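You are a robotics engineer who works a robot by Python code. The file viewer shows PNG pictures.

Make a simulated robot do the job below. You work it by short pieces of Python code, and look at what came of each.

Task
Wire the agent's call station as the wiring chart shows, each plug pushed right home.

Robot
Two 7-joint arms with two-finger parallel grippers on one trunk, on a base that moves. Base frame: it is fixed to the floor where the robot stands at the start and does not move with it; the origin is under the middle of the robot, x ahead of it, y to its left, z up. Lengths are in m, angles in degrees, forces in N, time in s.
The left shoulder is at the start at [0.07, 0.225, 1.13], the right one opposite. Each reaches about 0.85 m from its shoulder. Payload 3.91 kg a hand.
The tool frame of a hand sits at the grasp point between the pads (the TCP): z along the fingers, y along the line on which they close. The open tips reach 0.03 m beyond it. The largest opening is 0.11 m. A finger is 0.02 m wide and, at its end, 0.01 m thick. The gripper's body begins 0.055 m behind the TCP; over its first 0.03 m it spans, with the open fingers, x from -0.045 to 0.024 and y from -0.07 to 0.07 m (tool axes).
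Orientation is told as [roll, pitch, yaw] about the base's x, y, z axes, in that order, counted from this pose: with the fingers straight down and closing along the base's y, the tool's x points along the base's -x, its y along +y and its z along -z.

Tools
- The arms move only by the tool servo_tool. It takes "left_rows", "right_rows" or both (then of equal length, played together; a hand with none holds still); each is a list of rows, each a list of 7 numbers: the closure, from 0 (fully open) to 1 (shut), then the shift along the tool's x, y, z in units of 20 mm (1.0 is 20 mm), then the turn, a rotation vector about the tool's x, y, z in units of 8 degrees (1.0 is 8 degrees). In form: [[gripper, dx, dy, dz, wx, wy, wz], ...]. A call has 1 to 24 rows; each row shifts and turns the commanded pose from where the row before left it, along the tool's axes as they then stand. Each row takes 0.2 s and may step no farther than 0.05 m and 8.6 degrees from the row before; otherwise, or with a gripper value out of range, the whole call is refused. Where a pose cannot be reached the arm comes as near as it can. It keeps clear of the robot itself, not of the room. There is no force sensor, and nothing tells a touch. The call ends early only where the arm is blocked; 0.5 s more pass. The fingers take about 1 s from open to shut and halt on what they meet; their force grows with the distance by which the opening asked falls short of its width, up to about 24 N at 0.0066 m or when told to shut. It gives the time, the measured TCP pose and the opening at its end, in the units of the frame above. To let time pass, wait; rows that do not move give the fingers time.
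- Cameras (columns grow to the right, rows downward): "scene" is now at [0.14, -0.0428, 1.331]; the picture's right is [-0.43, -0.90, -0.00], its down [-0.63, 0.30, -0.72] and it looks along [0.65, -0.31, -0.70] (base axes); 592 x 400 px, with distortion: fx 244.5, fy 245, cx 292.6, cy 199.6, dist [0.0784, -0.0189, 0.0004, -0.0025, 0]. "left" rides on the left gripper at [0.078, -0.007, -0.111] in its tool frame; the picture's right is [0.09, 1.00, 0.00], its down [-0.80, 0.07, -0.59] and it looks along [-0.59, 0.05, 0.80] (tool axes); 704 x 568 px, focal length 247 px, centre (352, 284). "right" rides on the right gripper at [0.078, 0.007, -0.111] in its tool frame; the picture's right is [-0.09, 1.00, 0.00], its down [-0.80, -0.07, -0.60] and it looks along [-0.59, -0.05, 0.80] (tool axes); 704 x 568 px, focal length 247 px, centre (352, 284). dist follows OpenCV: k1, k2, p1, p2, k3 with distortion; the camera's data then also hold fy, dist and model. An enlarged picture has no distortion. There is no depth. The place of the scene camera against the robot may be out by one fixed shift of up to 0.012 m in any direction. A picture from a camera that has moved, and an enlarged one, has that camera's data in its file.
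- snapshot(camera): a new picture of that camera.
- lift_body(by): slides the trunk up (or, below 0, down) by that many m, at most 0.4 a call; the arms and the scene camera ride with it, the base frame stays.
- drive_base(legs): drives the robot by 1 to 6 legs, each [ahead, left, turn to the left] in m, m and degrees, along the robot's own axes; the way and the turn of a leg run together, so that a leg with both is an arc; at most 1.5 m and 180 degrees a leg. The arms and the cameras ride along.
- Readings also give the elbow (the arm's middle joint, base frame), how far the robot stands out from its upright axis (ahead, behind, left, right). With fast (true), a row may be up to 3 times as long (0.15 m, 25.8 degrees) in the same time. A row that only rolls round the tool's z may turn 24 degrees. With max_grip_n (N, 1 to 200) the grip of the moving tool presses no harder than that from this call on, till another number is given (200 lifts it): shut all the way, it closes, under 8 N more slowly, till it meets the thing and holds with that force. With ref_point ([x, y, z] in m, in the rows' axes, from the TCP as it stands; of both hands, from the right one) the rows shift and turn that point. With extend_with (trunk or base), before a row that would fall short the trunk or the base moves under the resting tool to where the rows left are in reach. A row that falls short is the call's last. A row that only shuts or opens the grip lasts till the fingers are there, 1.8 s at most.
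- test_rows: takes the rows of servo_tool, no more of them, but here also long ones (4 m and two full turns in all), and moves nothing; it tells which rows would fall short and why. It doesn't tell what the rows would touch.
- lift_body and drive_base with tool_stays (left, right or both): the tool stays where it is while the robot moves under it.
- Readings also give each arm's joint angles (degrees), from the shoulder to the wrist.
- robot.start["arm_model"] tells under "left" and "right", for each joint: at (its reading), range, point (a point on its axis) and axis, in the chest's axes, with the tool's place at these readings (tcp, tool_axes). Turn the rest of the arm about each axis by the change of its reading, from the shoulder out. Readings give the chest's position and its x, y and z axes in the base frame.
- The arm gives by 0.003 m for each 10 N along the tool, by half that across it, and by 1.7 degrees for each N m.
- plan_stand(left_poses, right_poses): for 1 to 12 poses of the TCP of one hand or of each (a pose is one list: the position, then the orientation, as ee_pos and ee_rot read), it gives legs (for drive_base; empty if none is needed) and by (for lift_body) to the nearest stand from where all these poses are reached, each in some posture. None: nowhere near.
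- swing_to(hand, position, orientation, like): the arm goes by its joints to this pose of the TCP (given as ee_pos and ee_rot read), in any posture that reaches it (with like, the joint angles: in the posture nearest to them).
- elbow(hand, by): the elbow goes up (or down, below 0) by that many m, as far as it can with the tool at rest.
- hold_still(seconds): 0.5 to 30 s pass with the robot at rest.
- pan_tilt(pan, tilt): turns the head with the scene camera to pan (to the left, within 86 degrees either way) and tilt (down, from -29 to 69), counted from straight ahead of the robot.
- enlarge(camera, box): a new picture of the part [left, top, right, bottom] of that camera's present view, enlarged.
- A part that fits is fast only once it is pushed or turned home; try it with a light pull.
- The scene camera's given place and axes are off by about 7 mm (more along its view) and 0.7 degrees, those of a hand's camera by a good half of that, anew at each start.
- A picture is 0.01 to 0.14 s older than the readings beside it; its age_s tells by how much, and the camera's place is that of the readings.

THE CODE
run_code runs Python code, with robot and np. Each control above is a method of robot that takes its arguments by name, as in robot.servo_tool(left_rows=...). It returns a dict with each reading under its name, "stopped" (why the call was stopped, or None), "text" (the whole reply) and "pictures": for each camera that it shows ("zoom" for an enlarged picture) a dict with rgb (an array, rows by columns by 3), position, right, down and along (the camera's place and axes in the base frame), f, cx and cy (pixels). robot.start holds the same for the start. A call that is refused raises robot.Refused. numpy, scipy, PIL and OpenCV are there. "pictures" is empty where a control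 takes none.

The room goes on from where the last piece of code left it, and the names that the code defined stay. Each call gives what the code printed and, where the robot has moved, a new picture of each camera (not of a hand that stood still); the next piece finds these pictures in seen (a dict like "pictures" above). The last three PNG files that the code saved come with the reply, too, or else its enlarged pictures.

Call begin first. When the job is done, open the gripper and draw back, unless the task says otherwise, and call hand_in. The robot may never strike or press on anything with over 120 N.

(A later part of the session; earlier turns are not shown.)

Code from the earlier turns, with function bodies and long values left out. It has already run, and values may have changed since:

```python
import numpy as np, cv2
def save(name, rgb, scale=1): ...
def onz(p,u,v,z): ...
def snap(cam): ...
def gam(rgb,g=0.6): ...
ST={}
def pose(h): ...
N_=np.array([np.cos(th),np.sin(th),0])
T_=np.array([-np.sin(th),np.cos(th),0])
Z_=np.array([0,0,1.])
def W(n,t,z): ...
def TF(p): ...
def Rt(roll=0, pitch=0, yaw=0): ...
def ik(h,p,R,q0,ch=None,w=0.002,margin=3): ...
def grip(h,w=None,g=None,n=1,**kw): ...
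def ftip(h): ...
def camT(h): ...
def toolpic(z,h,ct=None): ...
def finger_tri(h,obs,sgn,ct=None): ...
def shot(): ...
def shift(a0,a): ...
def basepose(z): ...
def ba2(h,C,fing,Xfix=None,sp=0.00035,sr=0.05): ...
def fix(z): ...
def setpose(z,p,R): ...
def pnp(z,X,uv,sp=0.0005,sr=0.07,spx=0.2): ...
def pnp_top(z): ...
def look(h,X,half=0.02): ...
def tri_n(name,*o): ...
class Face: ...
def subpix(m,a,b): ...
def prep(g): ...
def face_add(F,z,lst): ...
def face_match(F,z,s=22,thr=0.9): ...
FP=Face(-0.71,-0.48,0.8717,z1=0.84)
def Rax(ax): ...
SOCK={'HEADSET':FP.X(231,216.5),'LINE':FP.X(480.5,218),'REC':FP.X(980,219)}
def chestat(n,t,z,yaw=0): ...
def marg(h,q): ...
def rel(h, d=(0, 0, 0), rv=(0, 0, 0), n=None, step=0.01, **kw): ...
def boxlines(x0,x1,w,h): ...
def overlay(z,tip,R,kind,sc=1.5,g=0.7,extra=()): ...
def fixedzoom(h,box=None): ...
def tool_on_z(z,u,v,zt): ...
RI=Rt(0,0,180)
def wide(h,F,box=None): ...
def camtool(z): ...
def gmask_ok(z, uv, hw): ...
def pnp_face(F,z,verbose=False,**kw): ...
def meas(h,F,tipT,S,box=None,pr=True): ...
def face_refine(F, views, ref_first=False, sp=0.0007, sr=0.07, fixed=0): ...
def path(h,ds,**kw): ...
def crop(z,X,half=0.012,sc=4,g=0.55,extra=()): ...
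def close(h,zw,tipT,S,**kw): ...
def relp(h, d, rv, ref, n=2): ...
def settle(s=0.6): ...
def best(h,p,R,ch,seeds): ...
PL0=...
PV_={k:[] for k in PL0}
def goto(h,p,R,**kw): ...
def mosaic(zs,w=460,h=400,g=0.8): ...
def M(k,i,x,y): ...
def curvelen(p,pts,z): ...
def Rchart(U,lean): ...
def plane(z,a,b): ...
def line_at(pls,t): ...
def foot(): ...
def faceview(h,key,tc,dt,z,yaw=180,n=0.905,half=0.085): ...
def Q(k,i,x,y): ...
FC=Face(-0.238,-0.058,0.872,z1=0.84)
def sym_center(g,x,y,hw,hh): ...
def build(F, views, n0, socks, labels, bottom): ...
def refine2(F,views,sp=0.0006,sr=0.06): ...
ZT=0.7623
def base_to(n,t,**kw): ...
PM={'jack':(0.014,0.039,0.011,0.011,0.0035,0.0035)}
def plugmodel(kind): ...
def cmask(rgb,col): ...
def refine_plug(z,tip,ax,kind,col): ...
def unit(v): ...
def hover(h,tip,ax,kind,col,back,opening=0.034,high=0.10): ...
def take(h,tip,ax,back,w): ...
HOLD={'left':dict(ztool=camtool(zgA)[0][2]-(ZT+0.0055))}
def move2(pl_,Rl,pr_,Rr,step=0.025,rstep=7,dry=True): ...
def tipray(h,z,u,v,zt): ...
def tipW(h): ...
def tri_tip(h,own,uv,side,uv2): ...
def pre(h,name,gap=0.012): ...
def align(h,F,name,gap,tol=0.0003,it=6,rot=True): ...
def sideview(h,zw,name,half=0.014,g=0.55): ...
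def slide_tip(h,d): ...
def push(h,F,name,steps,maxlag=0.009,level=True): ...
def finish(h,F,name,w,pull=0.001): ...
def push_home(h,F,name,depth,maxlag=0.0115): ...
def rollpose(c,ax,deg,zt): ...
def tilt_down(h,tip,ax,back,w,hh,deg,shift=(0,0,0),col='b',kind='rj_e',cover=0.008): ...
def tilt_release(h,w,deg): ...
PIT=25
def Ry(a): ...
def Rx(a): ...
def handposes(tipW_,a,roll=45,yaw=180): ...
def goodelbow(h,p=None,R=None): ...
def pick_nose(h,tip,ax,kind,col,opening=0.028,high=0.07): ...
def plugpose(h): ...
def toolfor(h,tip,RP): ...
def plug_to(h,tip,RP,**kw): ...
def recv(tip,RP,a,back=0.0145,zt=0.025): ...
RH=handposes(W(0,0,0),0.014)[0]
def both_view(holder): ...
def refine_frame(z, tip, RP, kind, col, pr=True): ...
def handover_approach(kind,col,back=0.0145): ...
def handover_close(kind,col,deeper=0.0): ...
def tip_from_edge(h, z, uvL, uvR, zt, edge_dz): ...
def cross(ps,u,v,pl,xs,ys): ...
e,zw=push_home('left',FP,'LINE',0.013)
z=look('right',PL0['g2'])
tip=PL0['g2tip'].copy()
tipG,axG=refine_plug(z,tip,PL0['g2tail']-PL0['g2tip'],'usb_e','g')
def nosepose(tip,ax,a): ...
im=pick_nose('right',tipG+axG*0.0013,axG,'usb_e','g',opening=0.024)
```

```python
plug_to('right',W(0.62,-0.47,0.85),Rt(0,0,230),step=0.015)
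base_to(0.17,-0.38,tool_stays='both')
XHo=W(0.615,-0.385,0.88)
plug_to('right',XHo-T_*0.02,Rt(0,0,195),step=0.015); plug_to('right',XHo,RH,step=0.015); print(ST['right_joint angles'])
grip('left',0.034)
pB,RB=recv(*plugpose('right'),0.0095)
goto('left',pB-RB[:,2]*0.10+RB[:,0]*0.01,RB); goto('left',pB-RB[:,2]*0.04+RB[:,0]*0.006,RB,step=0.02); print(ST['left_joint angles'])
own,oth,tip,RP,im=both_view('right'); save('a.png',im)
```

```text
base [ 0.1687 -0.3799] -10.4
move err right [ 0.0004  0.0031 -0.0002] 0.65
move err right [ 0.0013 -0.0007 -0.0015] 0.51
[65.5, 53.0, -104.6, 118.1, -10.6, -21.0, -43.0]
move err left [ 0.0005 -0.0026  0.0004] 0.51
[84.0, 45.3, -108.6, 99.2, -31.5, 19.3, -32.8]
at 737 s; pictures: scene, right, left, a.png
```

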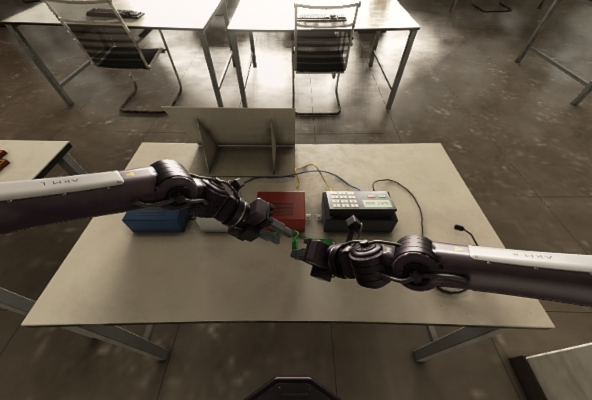

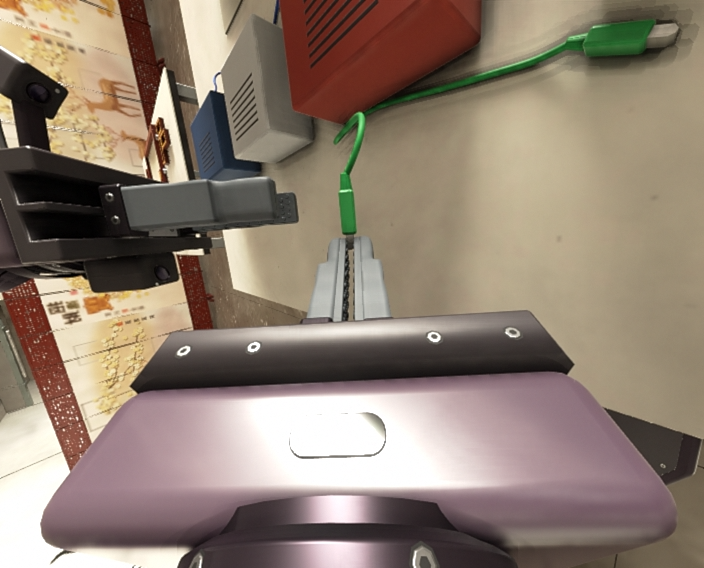

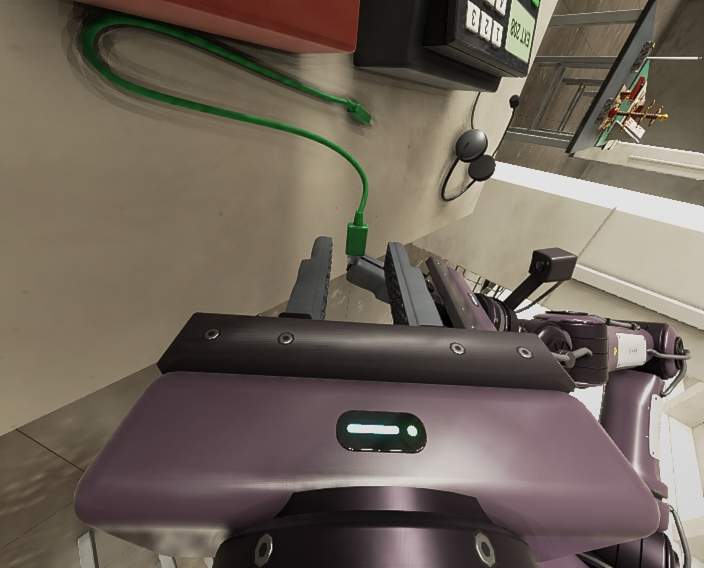

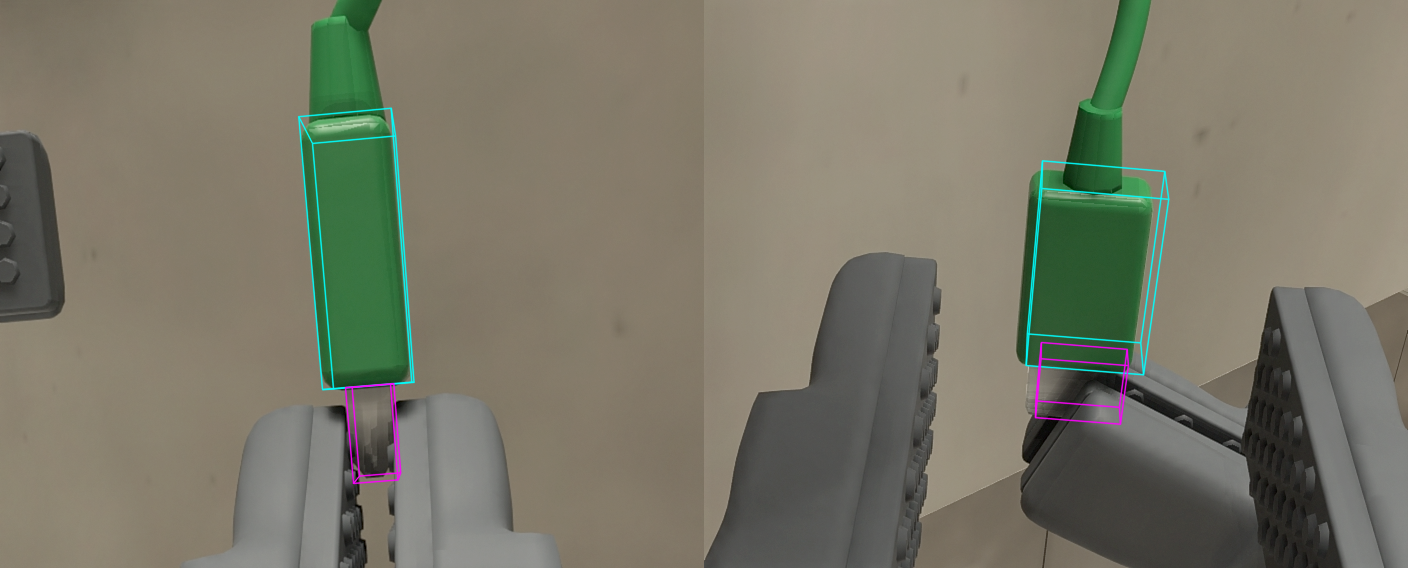

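```python
PM['usb_e']=(0.0095,0.0345,0.0084,0.016,0.0045,0.012); PM['usb']=(0.0095,0.0345,0.016,0.0084,0.012,0.0045)
z,t2,R2=handover_approach('usb','g',back=0.015)
tp,R=camtool(z); v=R.T@(t2-tp)
own=look('right',t2+R2[:,0]*0.02); save('b.png',np.hstack([gam(own['rgb']),overlay(z,t2,R2,'usb',sc=1)]))
if abs(v[1])<0.0015 and -0.029<v[0]<-0.0225:
    z=handover_close('usb','g',0.0005)
    if z is not None:
        own,oth,tip,RP,im=both_view('left'); save('a.png',im)
```

```text
refine: along -0.7 y -1.7 yaw -0.0 width 15.6
plug in left tool [-30.8665  -0.182   66.5477]
move err left [0.0025 0.0003 0.0004] 0.2
refine: along 1.0 y -0.2 yaw -0.0 width 15.6
plug in left tool [-28.2092   0.4185  39.684 ]
refine: along -1.4 y 0.6 yaw -0.2 width 15.8
plug in left tool [-24.3612   0.6092  25.869 ]
refine: along 0.0 y -0.0 yaw -0.1 width 15.7
plug in left tool [-24.3616   0.6423  25.7983]
left width 0.015
refine: along -0.9 y 0.3 yaw -0.4 width 13.3
[-0.0249  0.0003  0.026 ] 0.015
at 747 s; pictures: scene, right, left, b.png, a.png
```

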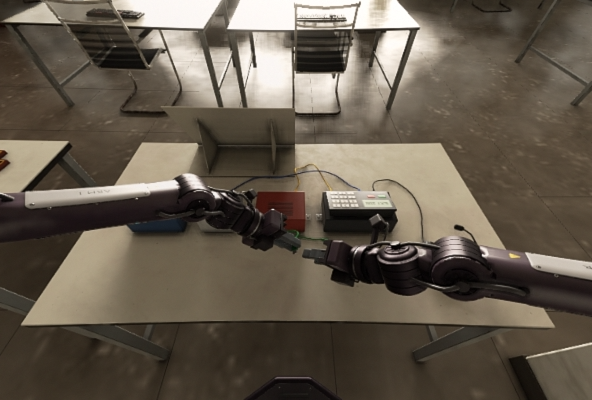

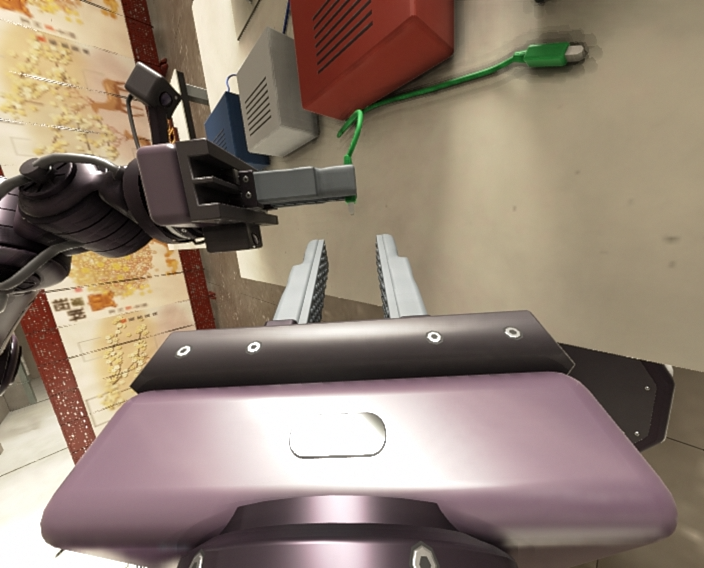

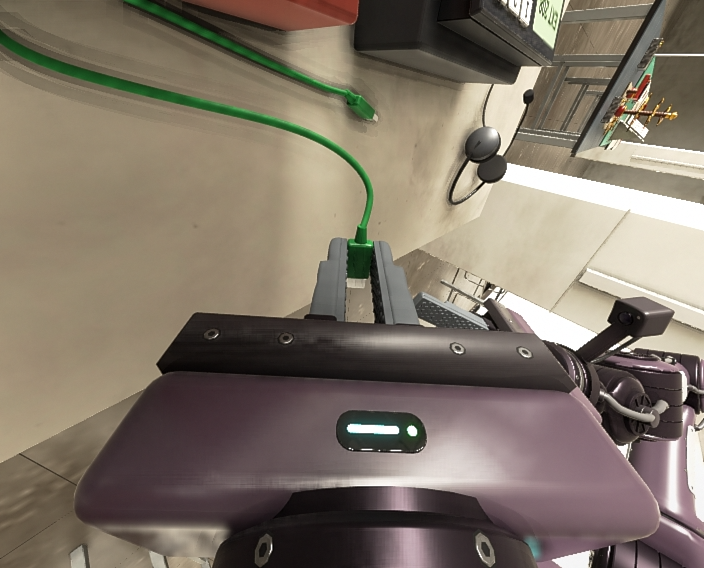

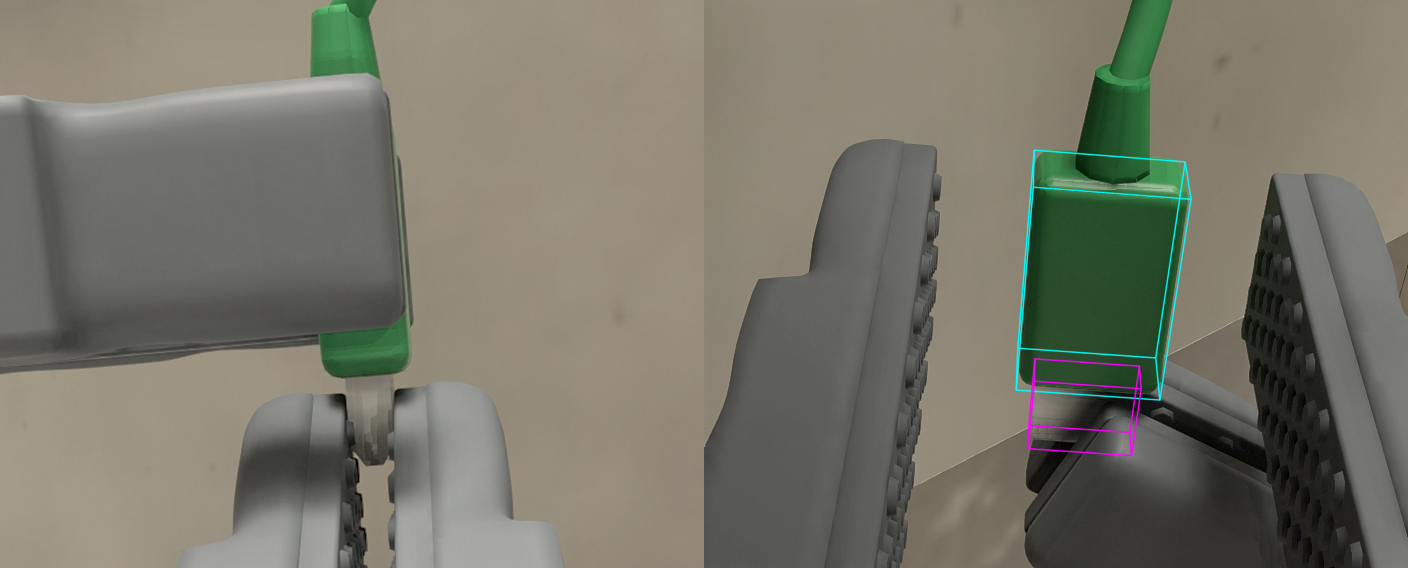

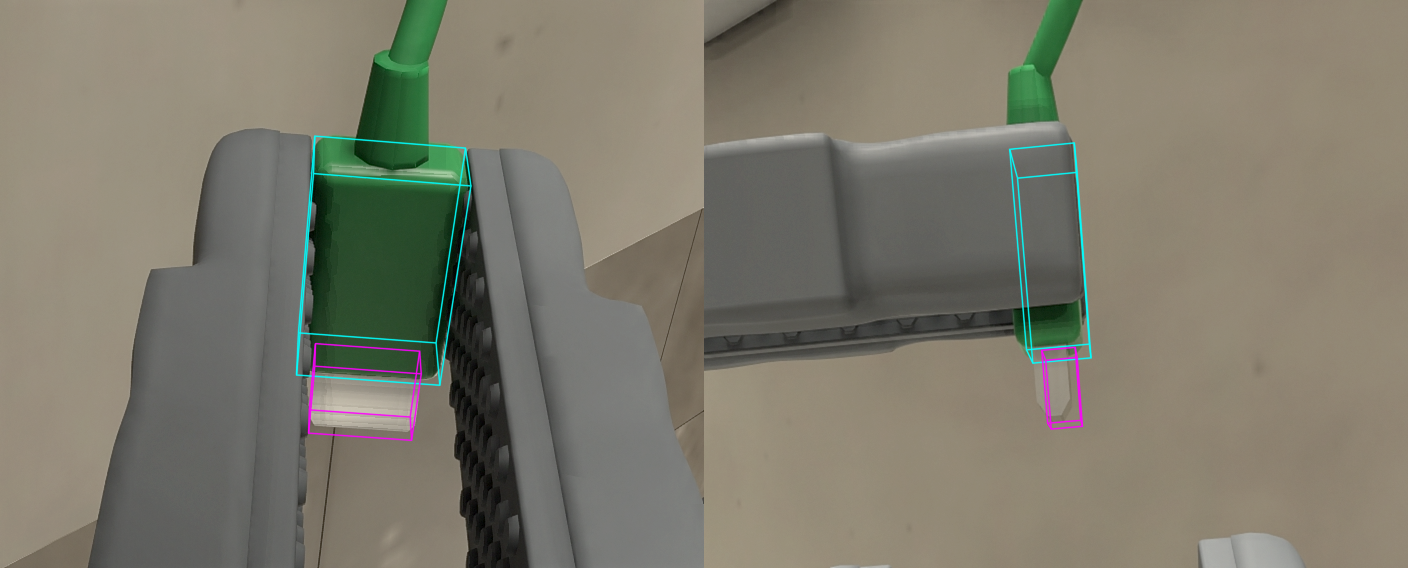

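```python
HOLD['left']['tip']=tip_from_edge('left',own,(310,425),(410,432),0.0250,0.001)
p,R=pose('right'); goto('right',W(0.58,-0.52,0.95),Rt(0,0,215)@Ry(15),step=0.02)
goto('left',W(0.58,-0.25,0.86),RI,step=0.015)
base_to(0.13,-0.30,tool_stays='both')
goto('left',W(0.53,-0.12,0.83),Rt(0,0,160),step=0.012)
goto('left',W(0.525,-0.04,0.83),Rt(0,0,150),step=0.008); print(ST['right_joint angles'],ST['left_joint angles'])
```

```text
[-0.024   0.0002  0.025 ] width 0.01162911502003631
move err left [ 0.0005  0.0011 -0.0016] 0.1
base [ 0.1272 -0.3034] -10.7
move err left [0.0015 0.0023 0.0009] 0.22
[93.9, 63.6, -104.2, 118.6, -65.3, -8.6, -72.4] [89.2, 56.2, -121.5, 109.5, -59.1, -10.9, -69.4]
at 763 s; pictures: scene, right, left
```

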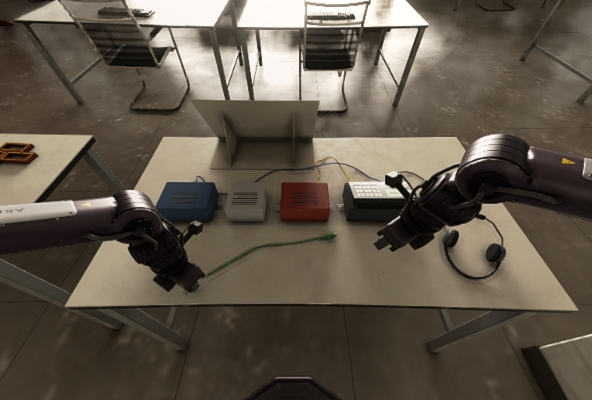

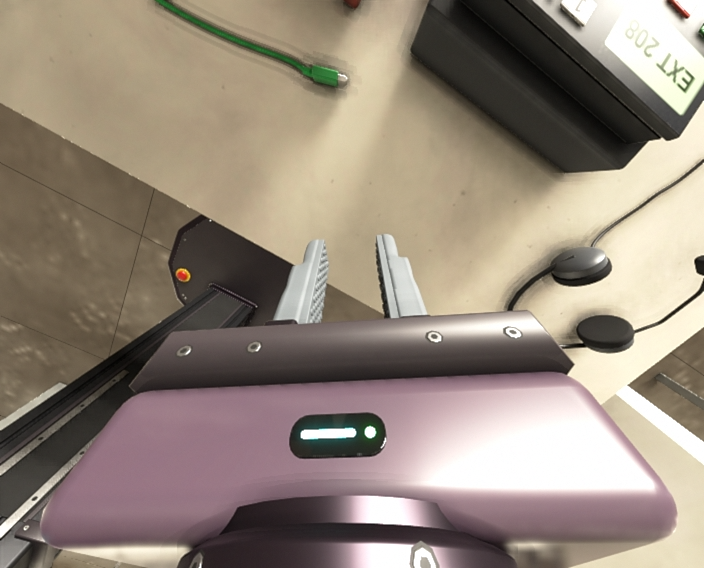

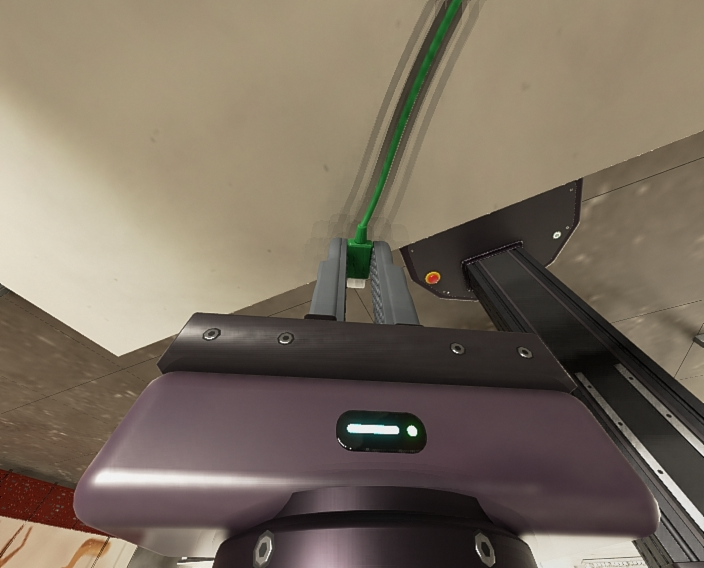

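```python
pr=snap('right'); X=onz(pr,325,75,ZT+0.007); print(TF(X),TF(onz(pr,347,79,ZT+0.007)),TF(onz(pr,305,69,ZT+0.007)))
z1=look('right',X)
goto('left',W(0.54,-0.085,0.83),Rt(0,0,160),step=0.01)
ax=unit(onz(pr,305,69,ZT+0.007)-onz(pr,347,79,ZT+0.007)); print(np.degrees(np.arctan2(ax@T_,ax@N_)))
goto('right',X-ax*0.045+Z_*0.13,Rax(ax)@Ry(15)); print(ST['right_joint angles'])
z2=look('right',X); save('a.png',np.hstack([gam(z1['rgb']),gam(z2['rgb'])]))
```

```text
[ 0.6946 -0.4161  0.7693] [ 0.7028 -0.437   0.7693] [ 0.6888 -0.3963  0.7693]
109.08059118272628
[92.3, 26.2, -115.3, 65.4, -62.0, 25.4, -156.2]
at 769 s; pictures: scene, right, left, a.png
```

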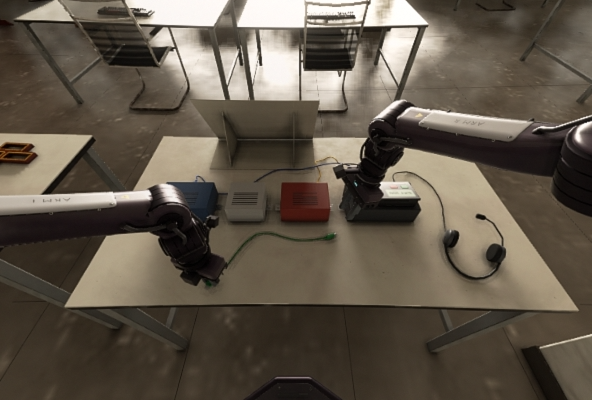

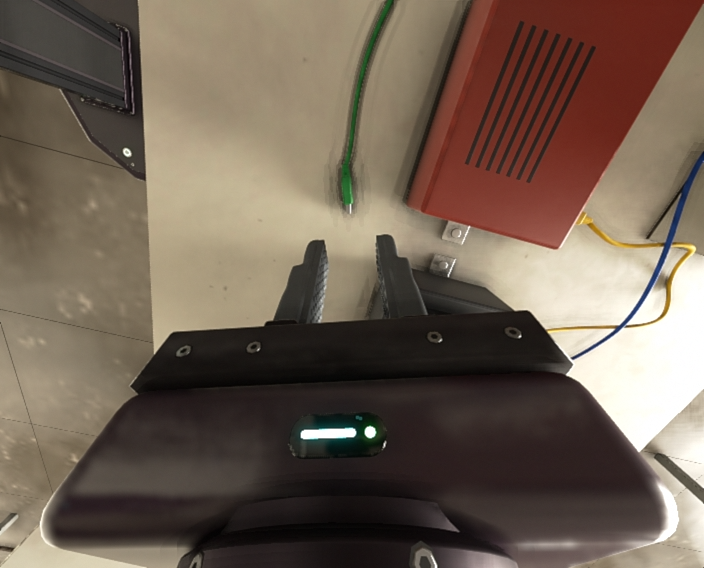

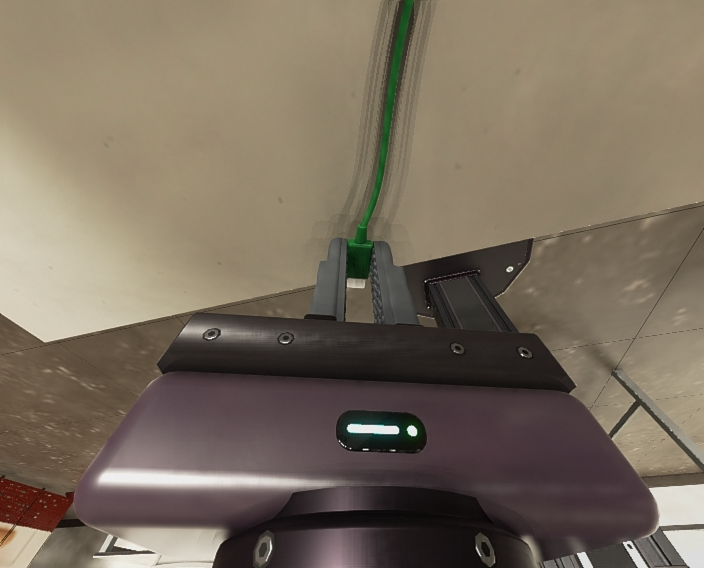

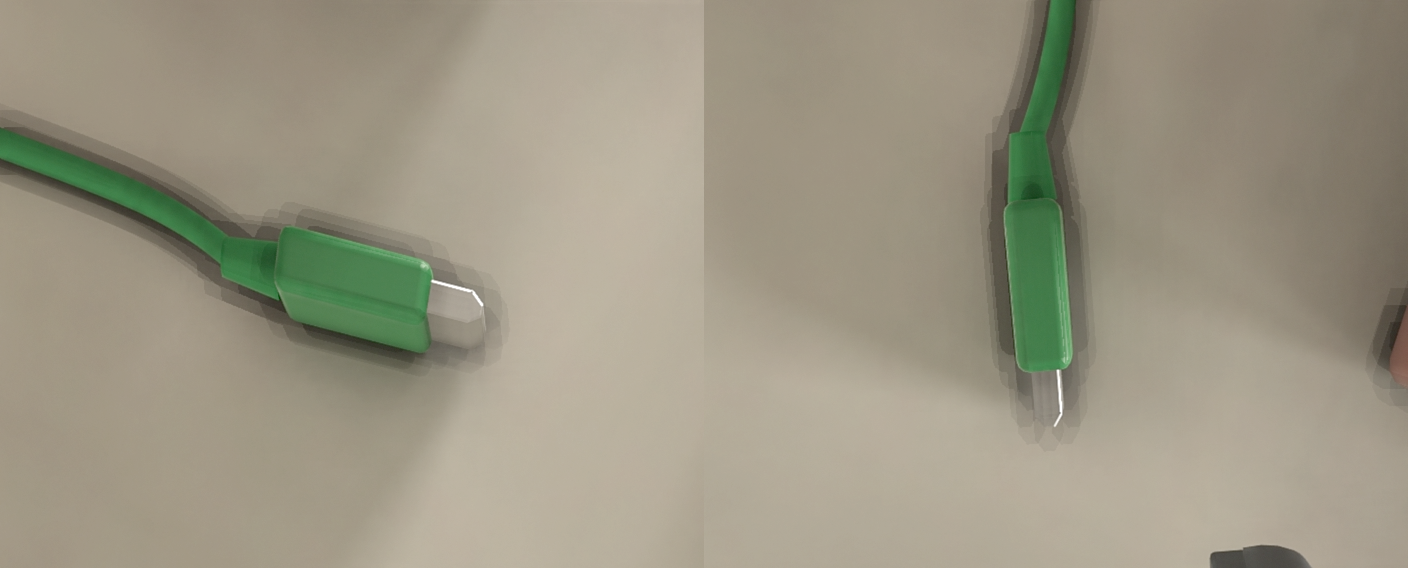

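```python
goto('right',W(0.60,-0.44,0.93),Rt(0,0,255)@Ry(15))
base_to(0.13,-0.14,tool_stays='both')
goto('left',W(0.505,0.12,0.83),Rt(0,0,145),step=0.008)
goto('left',W(0.53,0.06,0.83),Rt(0,0,160),step=0.008)
goto('right',W(0.64,-0.33,0.92),Rt(0,0,275)@Ry(15)); print(ST['right_joint angles'],ST['left_joint angles'])
```

```text
move err right [-0.0018 -0.0017 -0.0002] 0.1
base [ 0.1314 -0.1345] -10.7
move err left [-0.0004  0.0018 -0.0021] 0.33
[87.4, 46.7, -101.5, 90.6, -67.2, 9.5, -140.4] [82.0, 46.6, -113.0, 107.8, -63.9, -14.1, -51.2]
at 787 s; pictures: scene, right, left
```

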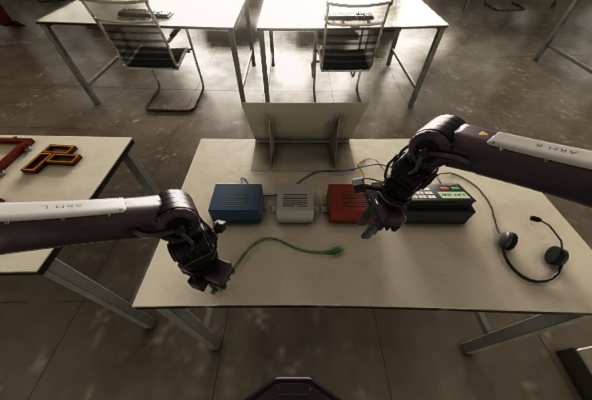

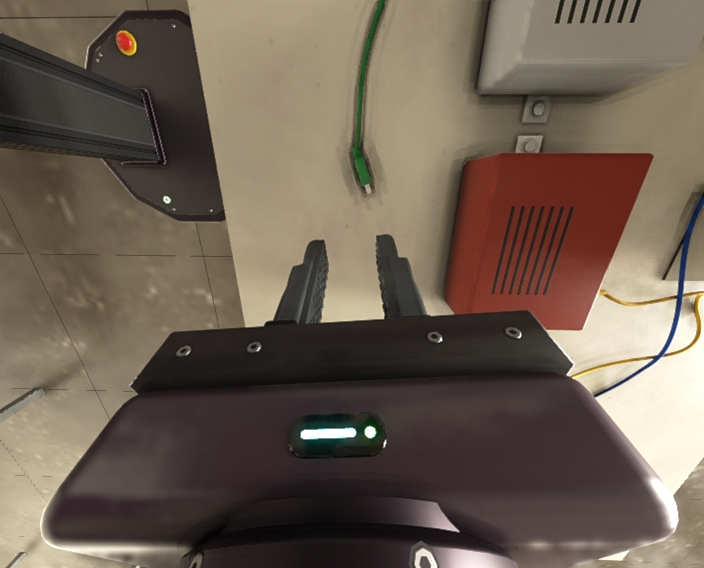

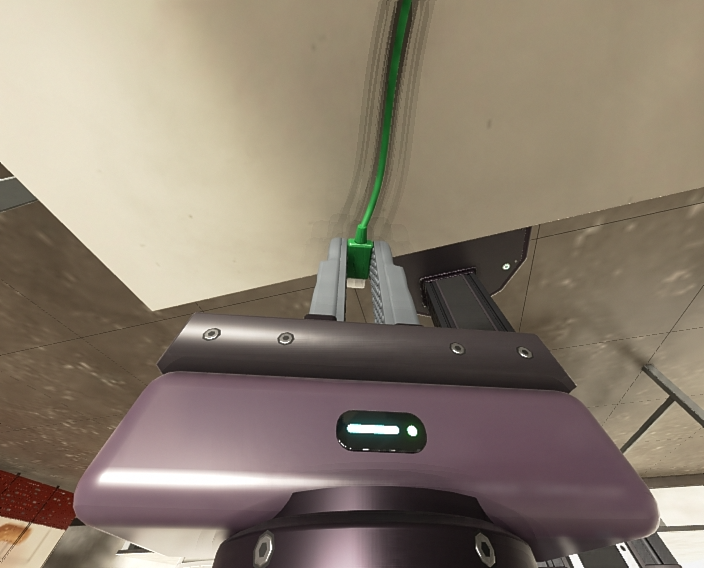

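```python
pr=fixedzoom('right',[0,0,704,568]); tipc=onz(pr,369,193,ZT+0.008); tailc=onz(pr,357,146,ZT+0.008); print(TF(tipc),TF(tailc))
z=look('right',(tipc+tailc)/2); tipG,axG=refine_plug(z,tipc,tailc-tipc,'usb_e','g'); print(np.degrees(np.arctan2(axG@T_,axG@N_)))
p,R=nosepose(tipG,axG,0.0095)
print(TF([p+R@np.array([x,y,zz]) for x in(-0.045,0.024) for y in (0.07,) for zz in(-0.055,-0.085)]))
for bn,bt in [(0.13,-0.135),(0.22,-0.2),(0.25,-0.25)]:
    print(bn,bt,ik('right',p,R,np.array(ST['right_joint angles']),chestat(bn,bt,1.255))[0].round(0),ik('left',*pose('left'),np.array(ST['left_joint angles']),chestat(bn,bt,1.255))[:2])
save('a.png',overlay(z,tipG,Rax(axG),'usb_e',sc=1))
```

```text
[ 0.6549 -0.2911  0.7703] [ 0.6418 -0.2477  0.7703]
refine: along -0.6 lat -0.3 yaw 3.2 width 8.7
110.00225034999232
[[ 0.7475 -0.3404  0.8251]
 [ 0.7519 -0.3523  0.8523]
 [ 0.7261 -0.2816  0.8543]
 [ 0.7305 -0.2935  0.8815]]
0.13 -0.135 [  82.   28. -125.   63.  -42.   33. -156.] (array([  81.821 ,   45.6292, -111.8577,  106.4925,  -64.9244,  -13.1205,  -51.2265]), np.float64(1.160603674090345e-06))
0.22 -0.2 [  76.   36. -113.   87.  -46.   13. -150.] (array([  67.1691,   68.0094, -100.7924,  122.5467,  -66.6411,  -23.9554,  -59.9068]), np.float64(2.9159934334595072e-06))
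0.25 -0.25 [  73.   33. -110.   91.  -47.    6. -144.] (array([ 46.6537,  80.7965, -81.9501, 125.4577, -64.0427, -24.8746, -71.9036]), np.float64(3.1420069627413624e-06))
at 787 s; pictures: a.png
```

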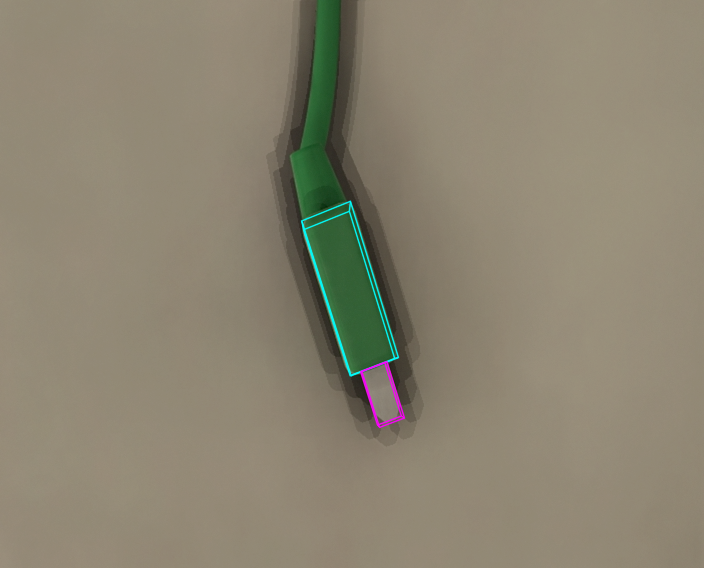

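```python
base_to(0.185,-0.18,tool_stays='both')
im=pick_nose('right',tipG,axG,'usb_e','g',opening=0.024); save('a.png',im); print(ST['right_joint angles'])
if 0.002<ST['right_gripper_width']<0.005:
    plug_to('right',W(0.62,-0.27,0.86),Rt(0,0,250),step=0.012)
    move2(W(0.62,-0.01,0.90),Rt(0,0,175),*toolfor('right',W(0.62,-0.28,0.88),Rt(0,0,205)),step=0.012)
    move2(W(0.64,-0.04,1.02),Rt(0,0,180),*toolfor('right',W(0.64,-0.30,0.99),Rt(0,0,195)),step=0.015)
    print(ST['right_joint angles'],ST['left_joint angles'])
```

```text
base [ 0.183  -0.1832] -10.4
refine: along 0.0 lat -0.7 yaw 1.3 width 8.7
move err right [-0.0005 -0.0004 -0.0021] 0.37
refine: along 0.5 lat -0.4 yaw 0.0 width 8.6
at [-0.8272 -0.6135  1.5709]
refine: along 0.3 lat -0.6 yaw 0.1 width 8.6
at [-0.5444 -0.3418 -0.4924]
refine: along -0.4 lat -0.2 yaw 0.2 width 8.6
width 0.0037 [0.0019 0.0003 0.028 ] [  0.1241 -24.9856   0.0378]
[77.5, 37.8, -105.9, 83.5, -55.1, 15.4, -155.5]
move err right [ 0.0017 -0.0017 -0.0005] 0.41
[98.2, 47.3, -98.1, 128.2, -74.2, -19.7, -26.0] [115.7, 34.8, -116.6, 109.7, -72.2, 15.5, -17.5]
at 812 s; pictures: scene, right, left, a.png
```

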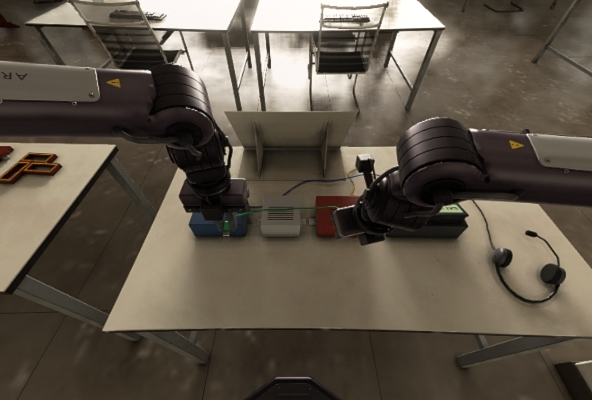

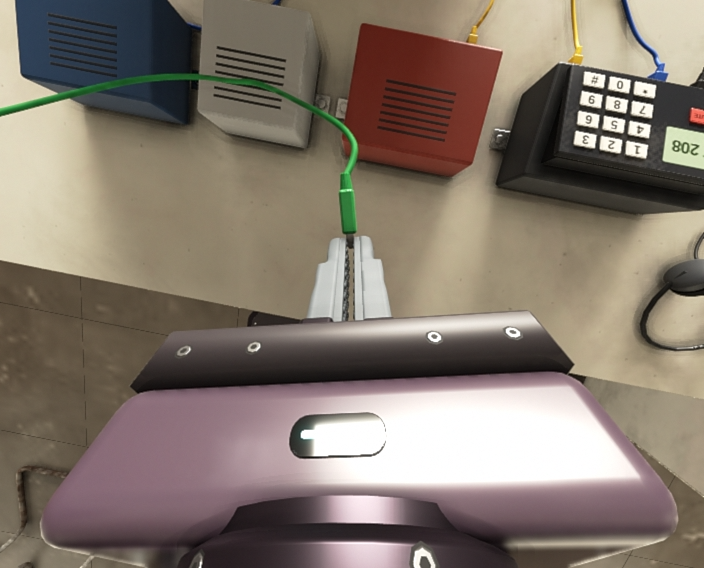

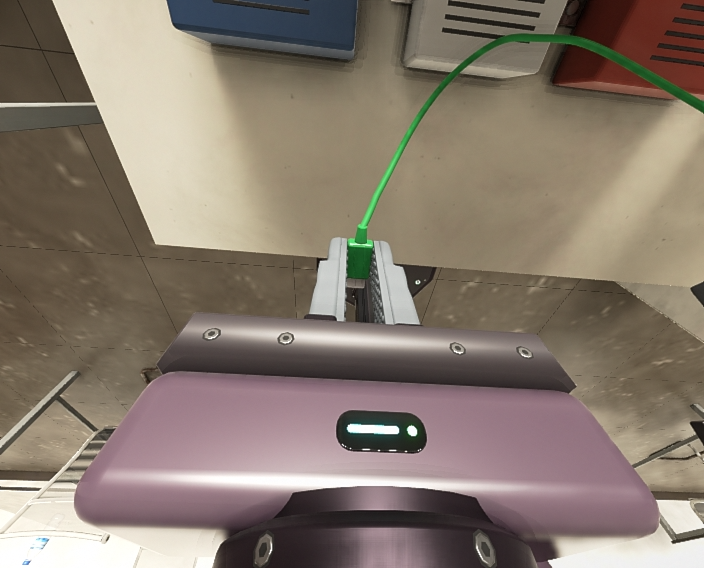

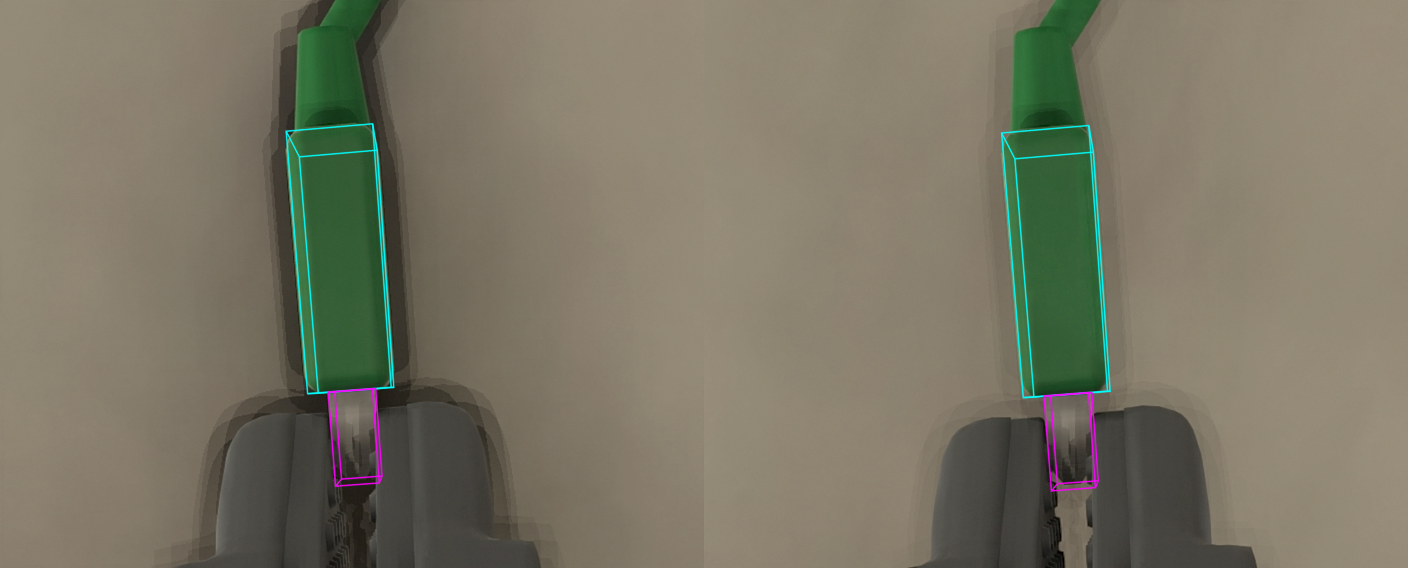

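```python
for h in ('left','right'): print(h,TF(pose(h)[0]),ST[h+'_ee_rot'],ST[h+'_gripper_width'])
s=snap('scene'); l=snap('left'); r=snap('right')
save('s',s['rgb'],2); save('l',gam(l['rgb'],0.7),1); save('r',gam(r['rgb'],0.7),1)
print({k:v for k,v in ST.items() if k not in('pictures','text')})
```

```text
left [ 0.6391 -0.0422  1.0211] [0.1, 0.1, 169.3] 0.015
right [ 0.6274 -0.3035  1.0154] [-0.2, 24.7, -175.5] 0.0037
Traceback (most recent call last):
  File "code108", line 4, in <module>
    save('s',s['rgb'],2); save('l',gam(l['rgb'],0.7),1); save('r',gam(r['rgb'],0.7),1)
    ~~~~^^^^^^^^^^^^^^^^
  File "code2", line 6, in save
    im.save(name)
    ~~~~~~~^^^^^^
ValueError: unknown file extension:
at 812 s; pictures: none, as the robot has not moved
```

```python
save('s.png',s['rgb'],2); save('l.png',gam(l['rgb'],0.7),1); save('r.png',gam(r['rgb'],0.7),1)
print({k:v for k,v in ST.items() if k not in('pictures','text')})
```

```text
{'stopped': None, 'time_s': 811.6, 'left_ee_pos': [0.6204, -0.159, 1.0211], 'left_ee_rot': [0.1, 0.1, 169.3], 'left_gripper_width': 0.015, 'left_joint angles': [115.7, 34.8, -116.6, 109.7, -72.2, 15.5, -17.5], 'left_elbow': [0.5193, 0.1027, 1.3615], 'right_ee_pos': [0.5609, -0.4137, 1.0154], 'right_ee_rot': [-0.2, 24.7, -175.5], 'right_gripper_width': 0.0037, 'right_joint angles': [98.2, 47.3, -98.1, 128.2, -74.2, -19.7, -26.0], 'right_elbow': [0.3513, -0.6921, 1.289], 'trunk travel left (down, up)': [-0.756, 0.184], 'robot x, y, heading': [0.1461, -0.2137, -10.4], 'stands out': [0.556, 0.265, 0.455, 0.5], 'chest position': [0.154, -0.2156, 1.2595], 'chest axes': [[0.9829, -0.1842, -0.0041], [0.1842, 0.9829, 0.0002], [0.004, -0.0009, 1.0]], 'head pan, tilt': [0.0, 50.0], "right joints allow a turn about the tool's z of": [200.0, -150.0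], "left joints allow a turn about the tool's z of": [160.0, -190.0], 'right hand out of reach, approached as far as the arm can': 'row 3 (row 3: joint 1, 2 at its end (1 is at the shoulder); short by 0.019 m and 0.0 degrees)'}
at 812 s; pictures: s.png, l.png, r.png
```

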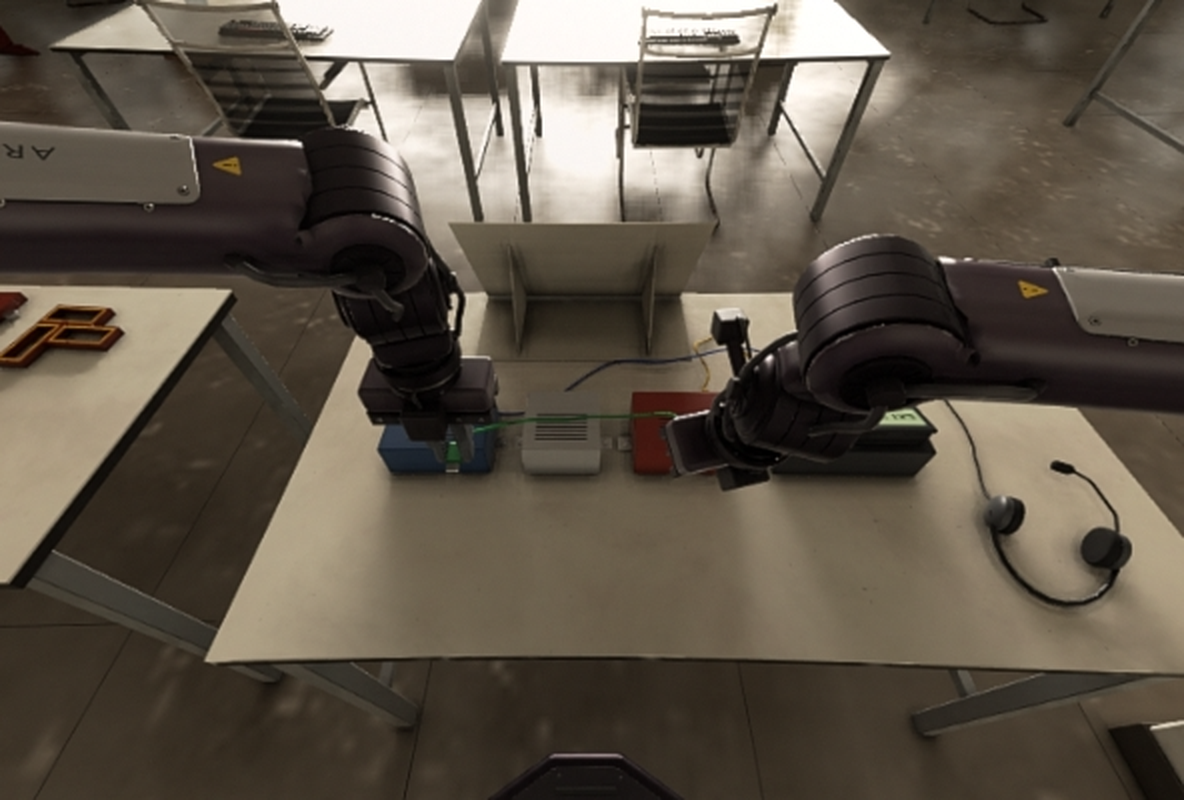

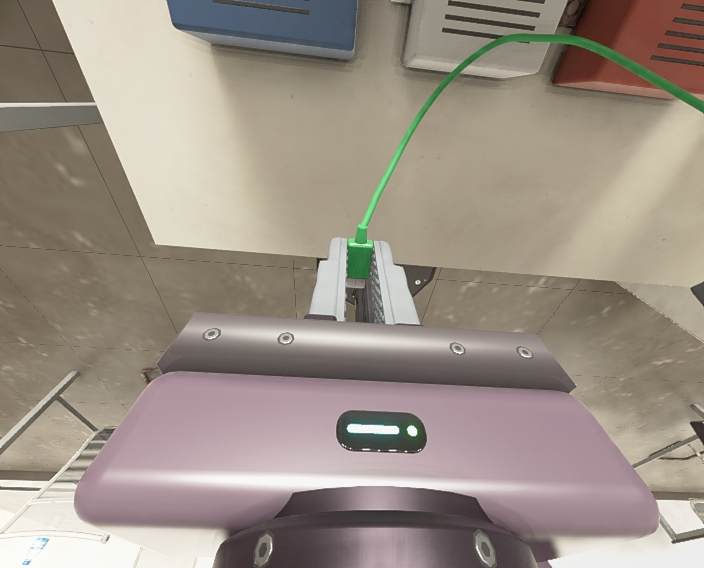

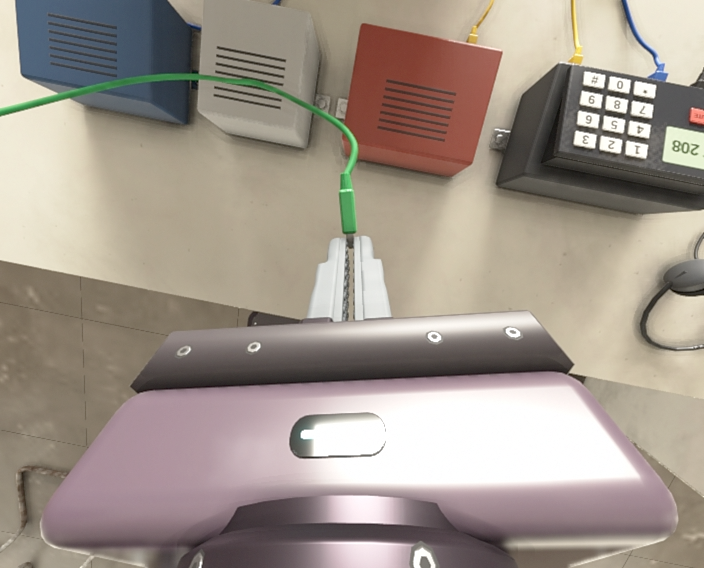

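```python
base_to(0.2,-0.30)
base_to(0.40,-0.30)
settle()
for h in ('left','right'): print(h,TF(pose(h)[0]),ST[h+'_ee_rot'],ST[h+'_gripper_width'],ST[h+'_joint angles'])
print(TF(plugpose('right')[0]))
```

```text
base [ 0.203  -0.2987] -10.6
base [ 0.3984 -0.3007] -10.7
left [ 0.8534 -0.1589  1.0217] [0.1, 0.1, 169.3] 0.015 [115.7, 34.8, -116.6, 109.6, -72.2, 15.5, -17.5]
right [ 0.8428 -0.4222  1.0163] [0.0, 24.8, -175.5] 0.0037 [98.2, 47.3, -98.1, 128.2, -74.2, -19.7, -26.0]
[ 0.856  -0.4189  0.9917]
at 816 s; pictures: scene, right, left
```

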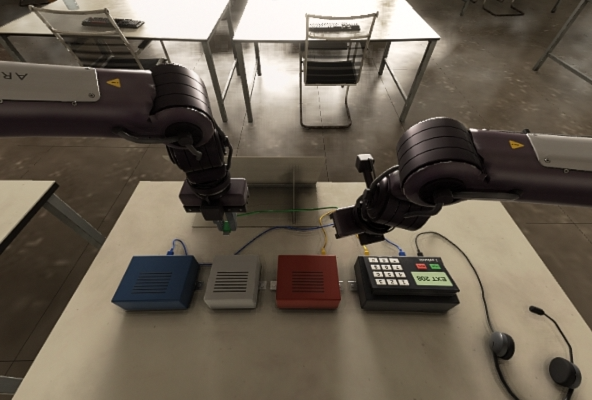

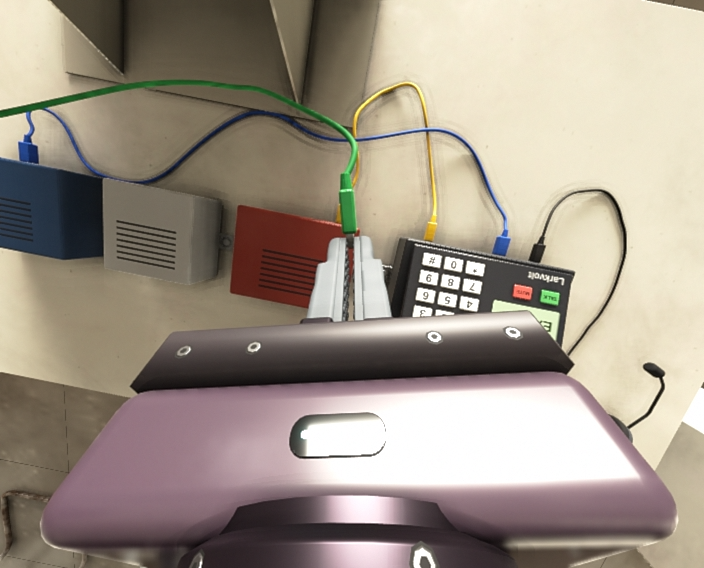

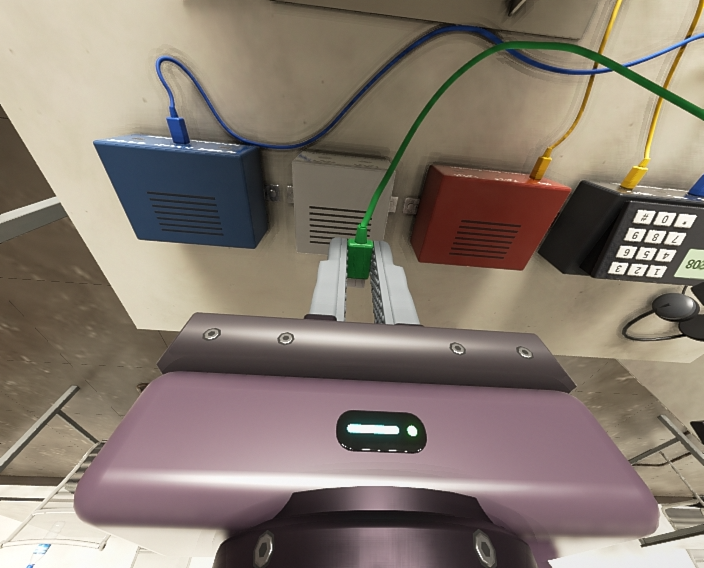

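```python
Pl=pre('left','CUSB',0.014); print(TF(Pl))
pr_,Rr=toolfor('right',W(0.90,-0.41,0.97),Rt(0,0,195)@RI.T@RI@np.eye(3)) if False else (None,None)
p,R=pose('right')
print(move2(W(TF(Pl)[0],TF(Pl)[1],0.97),RI,p+N_*0.04+T_*0.01-Z_*0.04,R,step=0.02))
p,R=pose('right')
print(move2(W(TF(Pl)[0],TF(Pl)[1],0.88),RI,p-Z_*0.03,R,step=0.02))
for h in ('left','right'): print(h,TF(pose(h)[0]),ST[h+'_ee_rot'],ST[h+'_gripper_width'],ST[h+'_joint angles'])
```

```text
[ 0.9119 -0.1684  0.8204]
True
True
left [ 0.9122 -0.1703  0.8791] [0.1, 0.1, 169.3] 0.015 [97.6, 23.3, -124.2, 87.0, -59.0, 8.2, -26.0]
right [ 0.8815 -0.4115  0.9458] [0.0, 24.8, -175.5] 0.0037 [89.0, 42.8, -102.9, 115.7, -63.0, -27.1, -37.3]
at 820 s; pictures: scene, right, left
```

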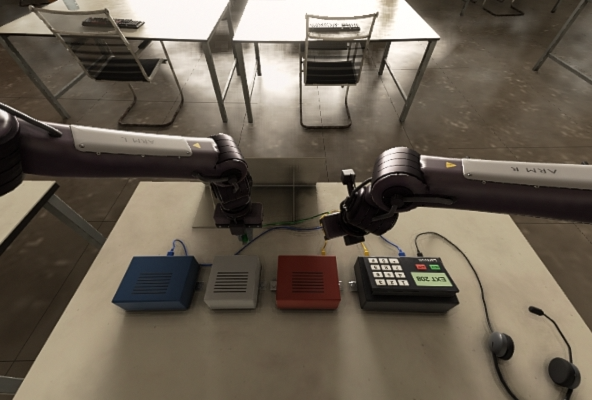

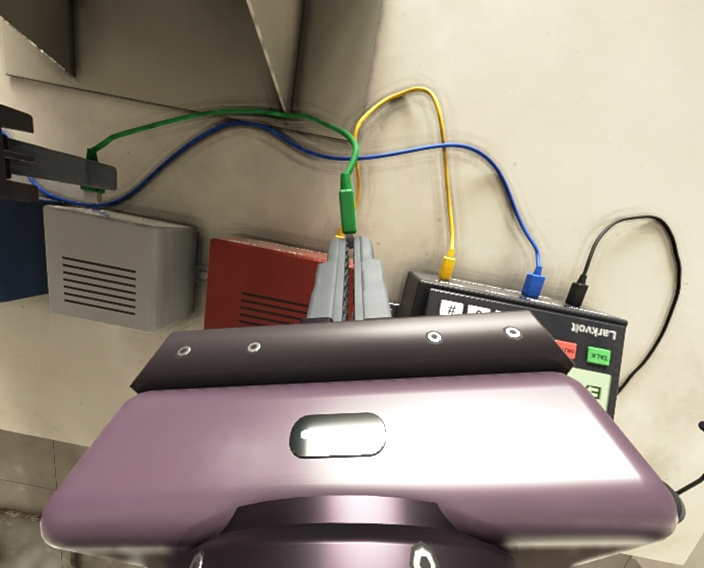

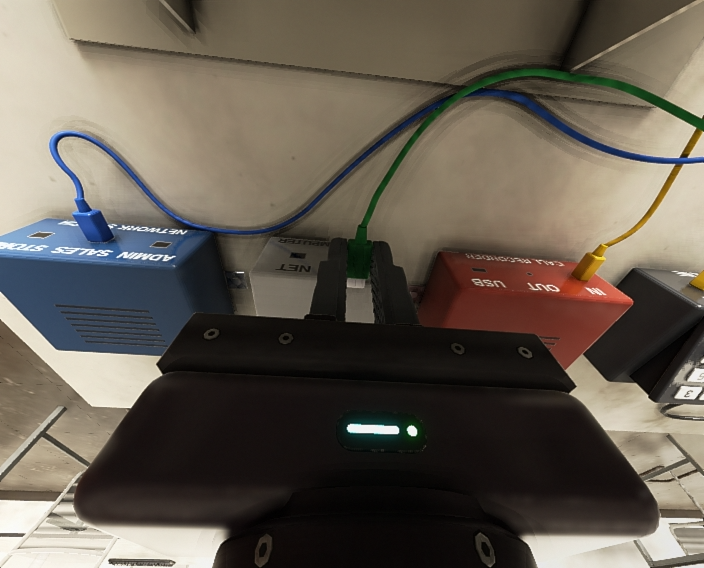

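```python
p,R=pose('right')
print(move2(Pl,RI,p-Z_*0.02,R,step=0.012))
e,zw=align('left',FC,'CUSB',0.006)
im=close('left',zw,HOLD['left']['tip'],SOCK['CUSB'],half=0.02) if True else None
save('c.png',im if isinstance(im,np.ndarray) else np.array(im),1)
save('w.png',gam(zw['rgb'],0.6),1)
```

```text
True
tip-sock mm [13.36  1.27  1.5 ] rot(n,t,z) [-0.    0.03  0.4 ] read [ 0.9117 -0.1687  0.8216] (4, 0.13, array([-0.02,  1.34,  0.41]))
tip-sock mm [7.06 0.71 0.07] rot(n,t,z) [-0.1   0.1  -0.05] read [ 0.9052 -0.1686  0.8204] (4, 0.13, array([ 0.05,  0.26, -0.09]))
tip-sock mm [6.17 0.19 0.29] rot(n,t,z) [-0.02  0.14 -0.05] read [ 0.9045 -0.1697  0.8194] (4, 0.14, array([-0.32,  0.65,  0.96]))
at 825 s; pictures: scene, right, left, c.png, w.png
```

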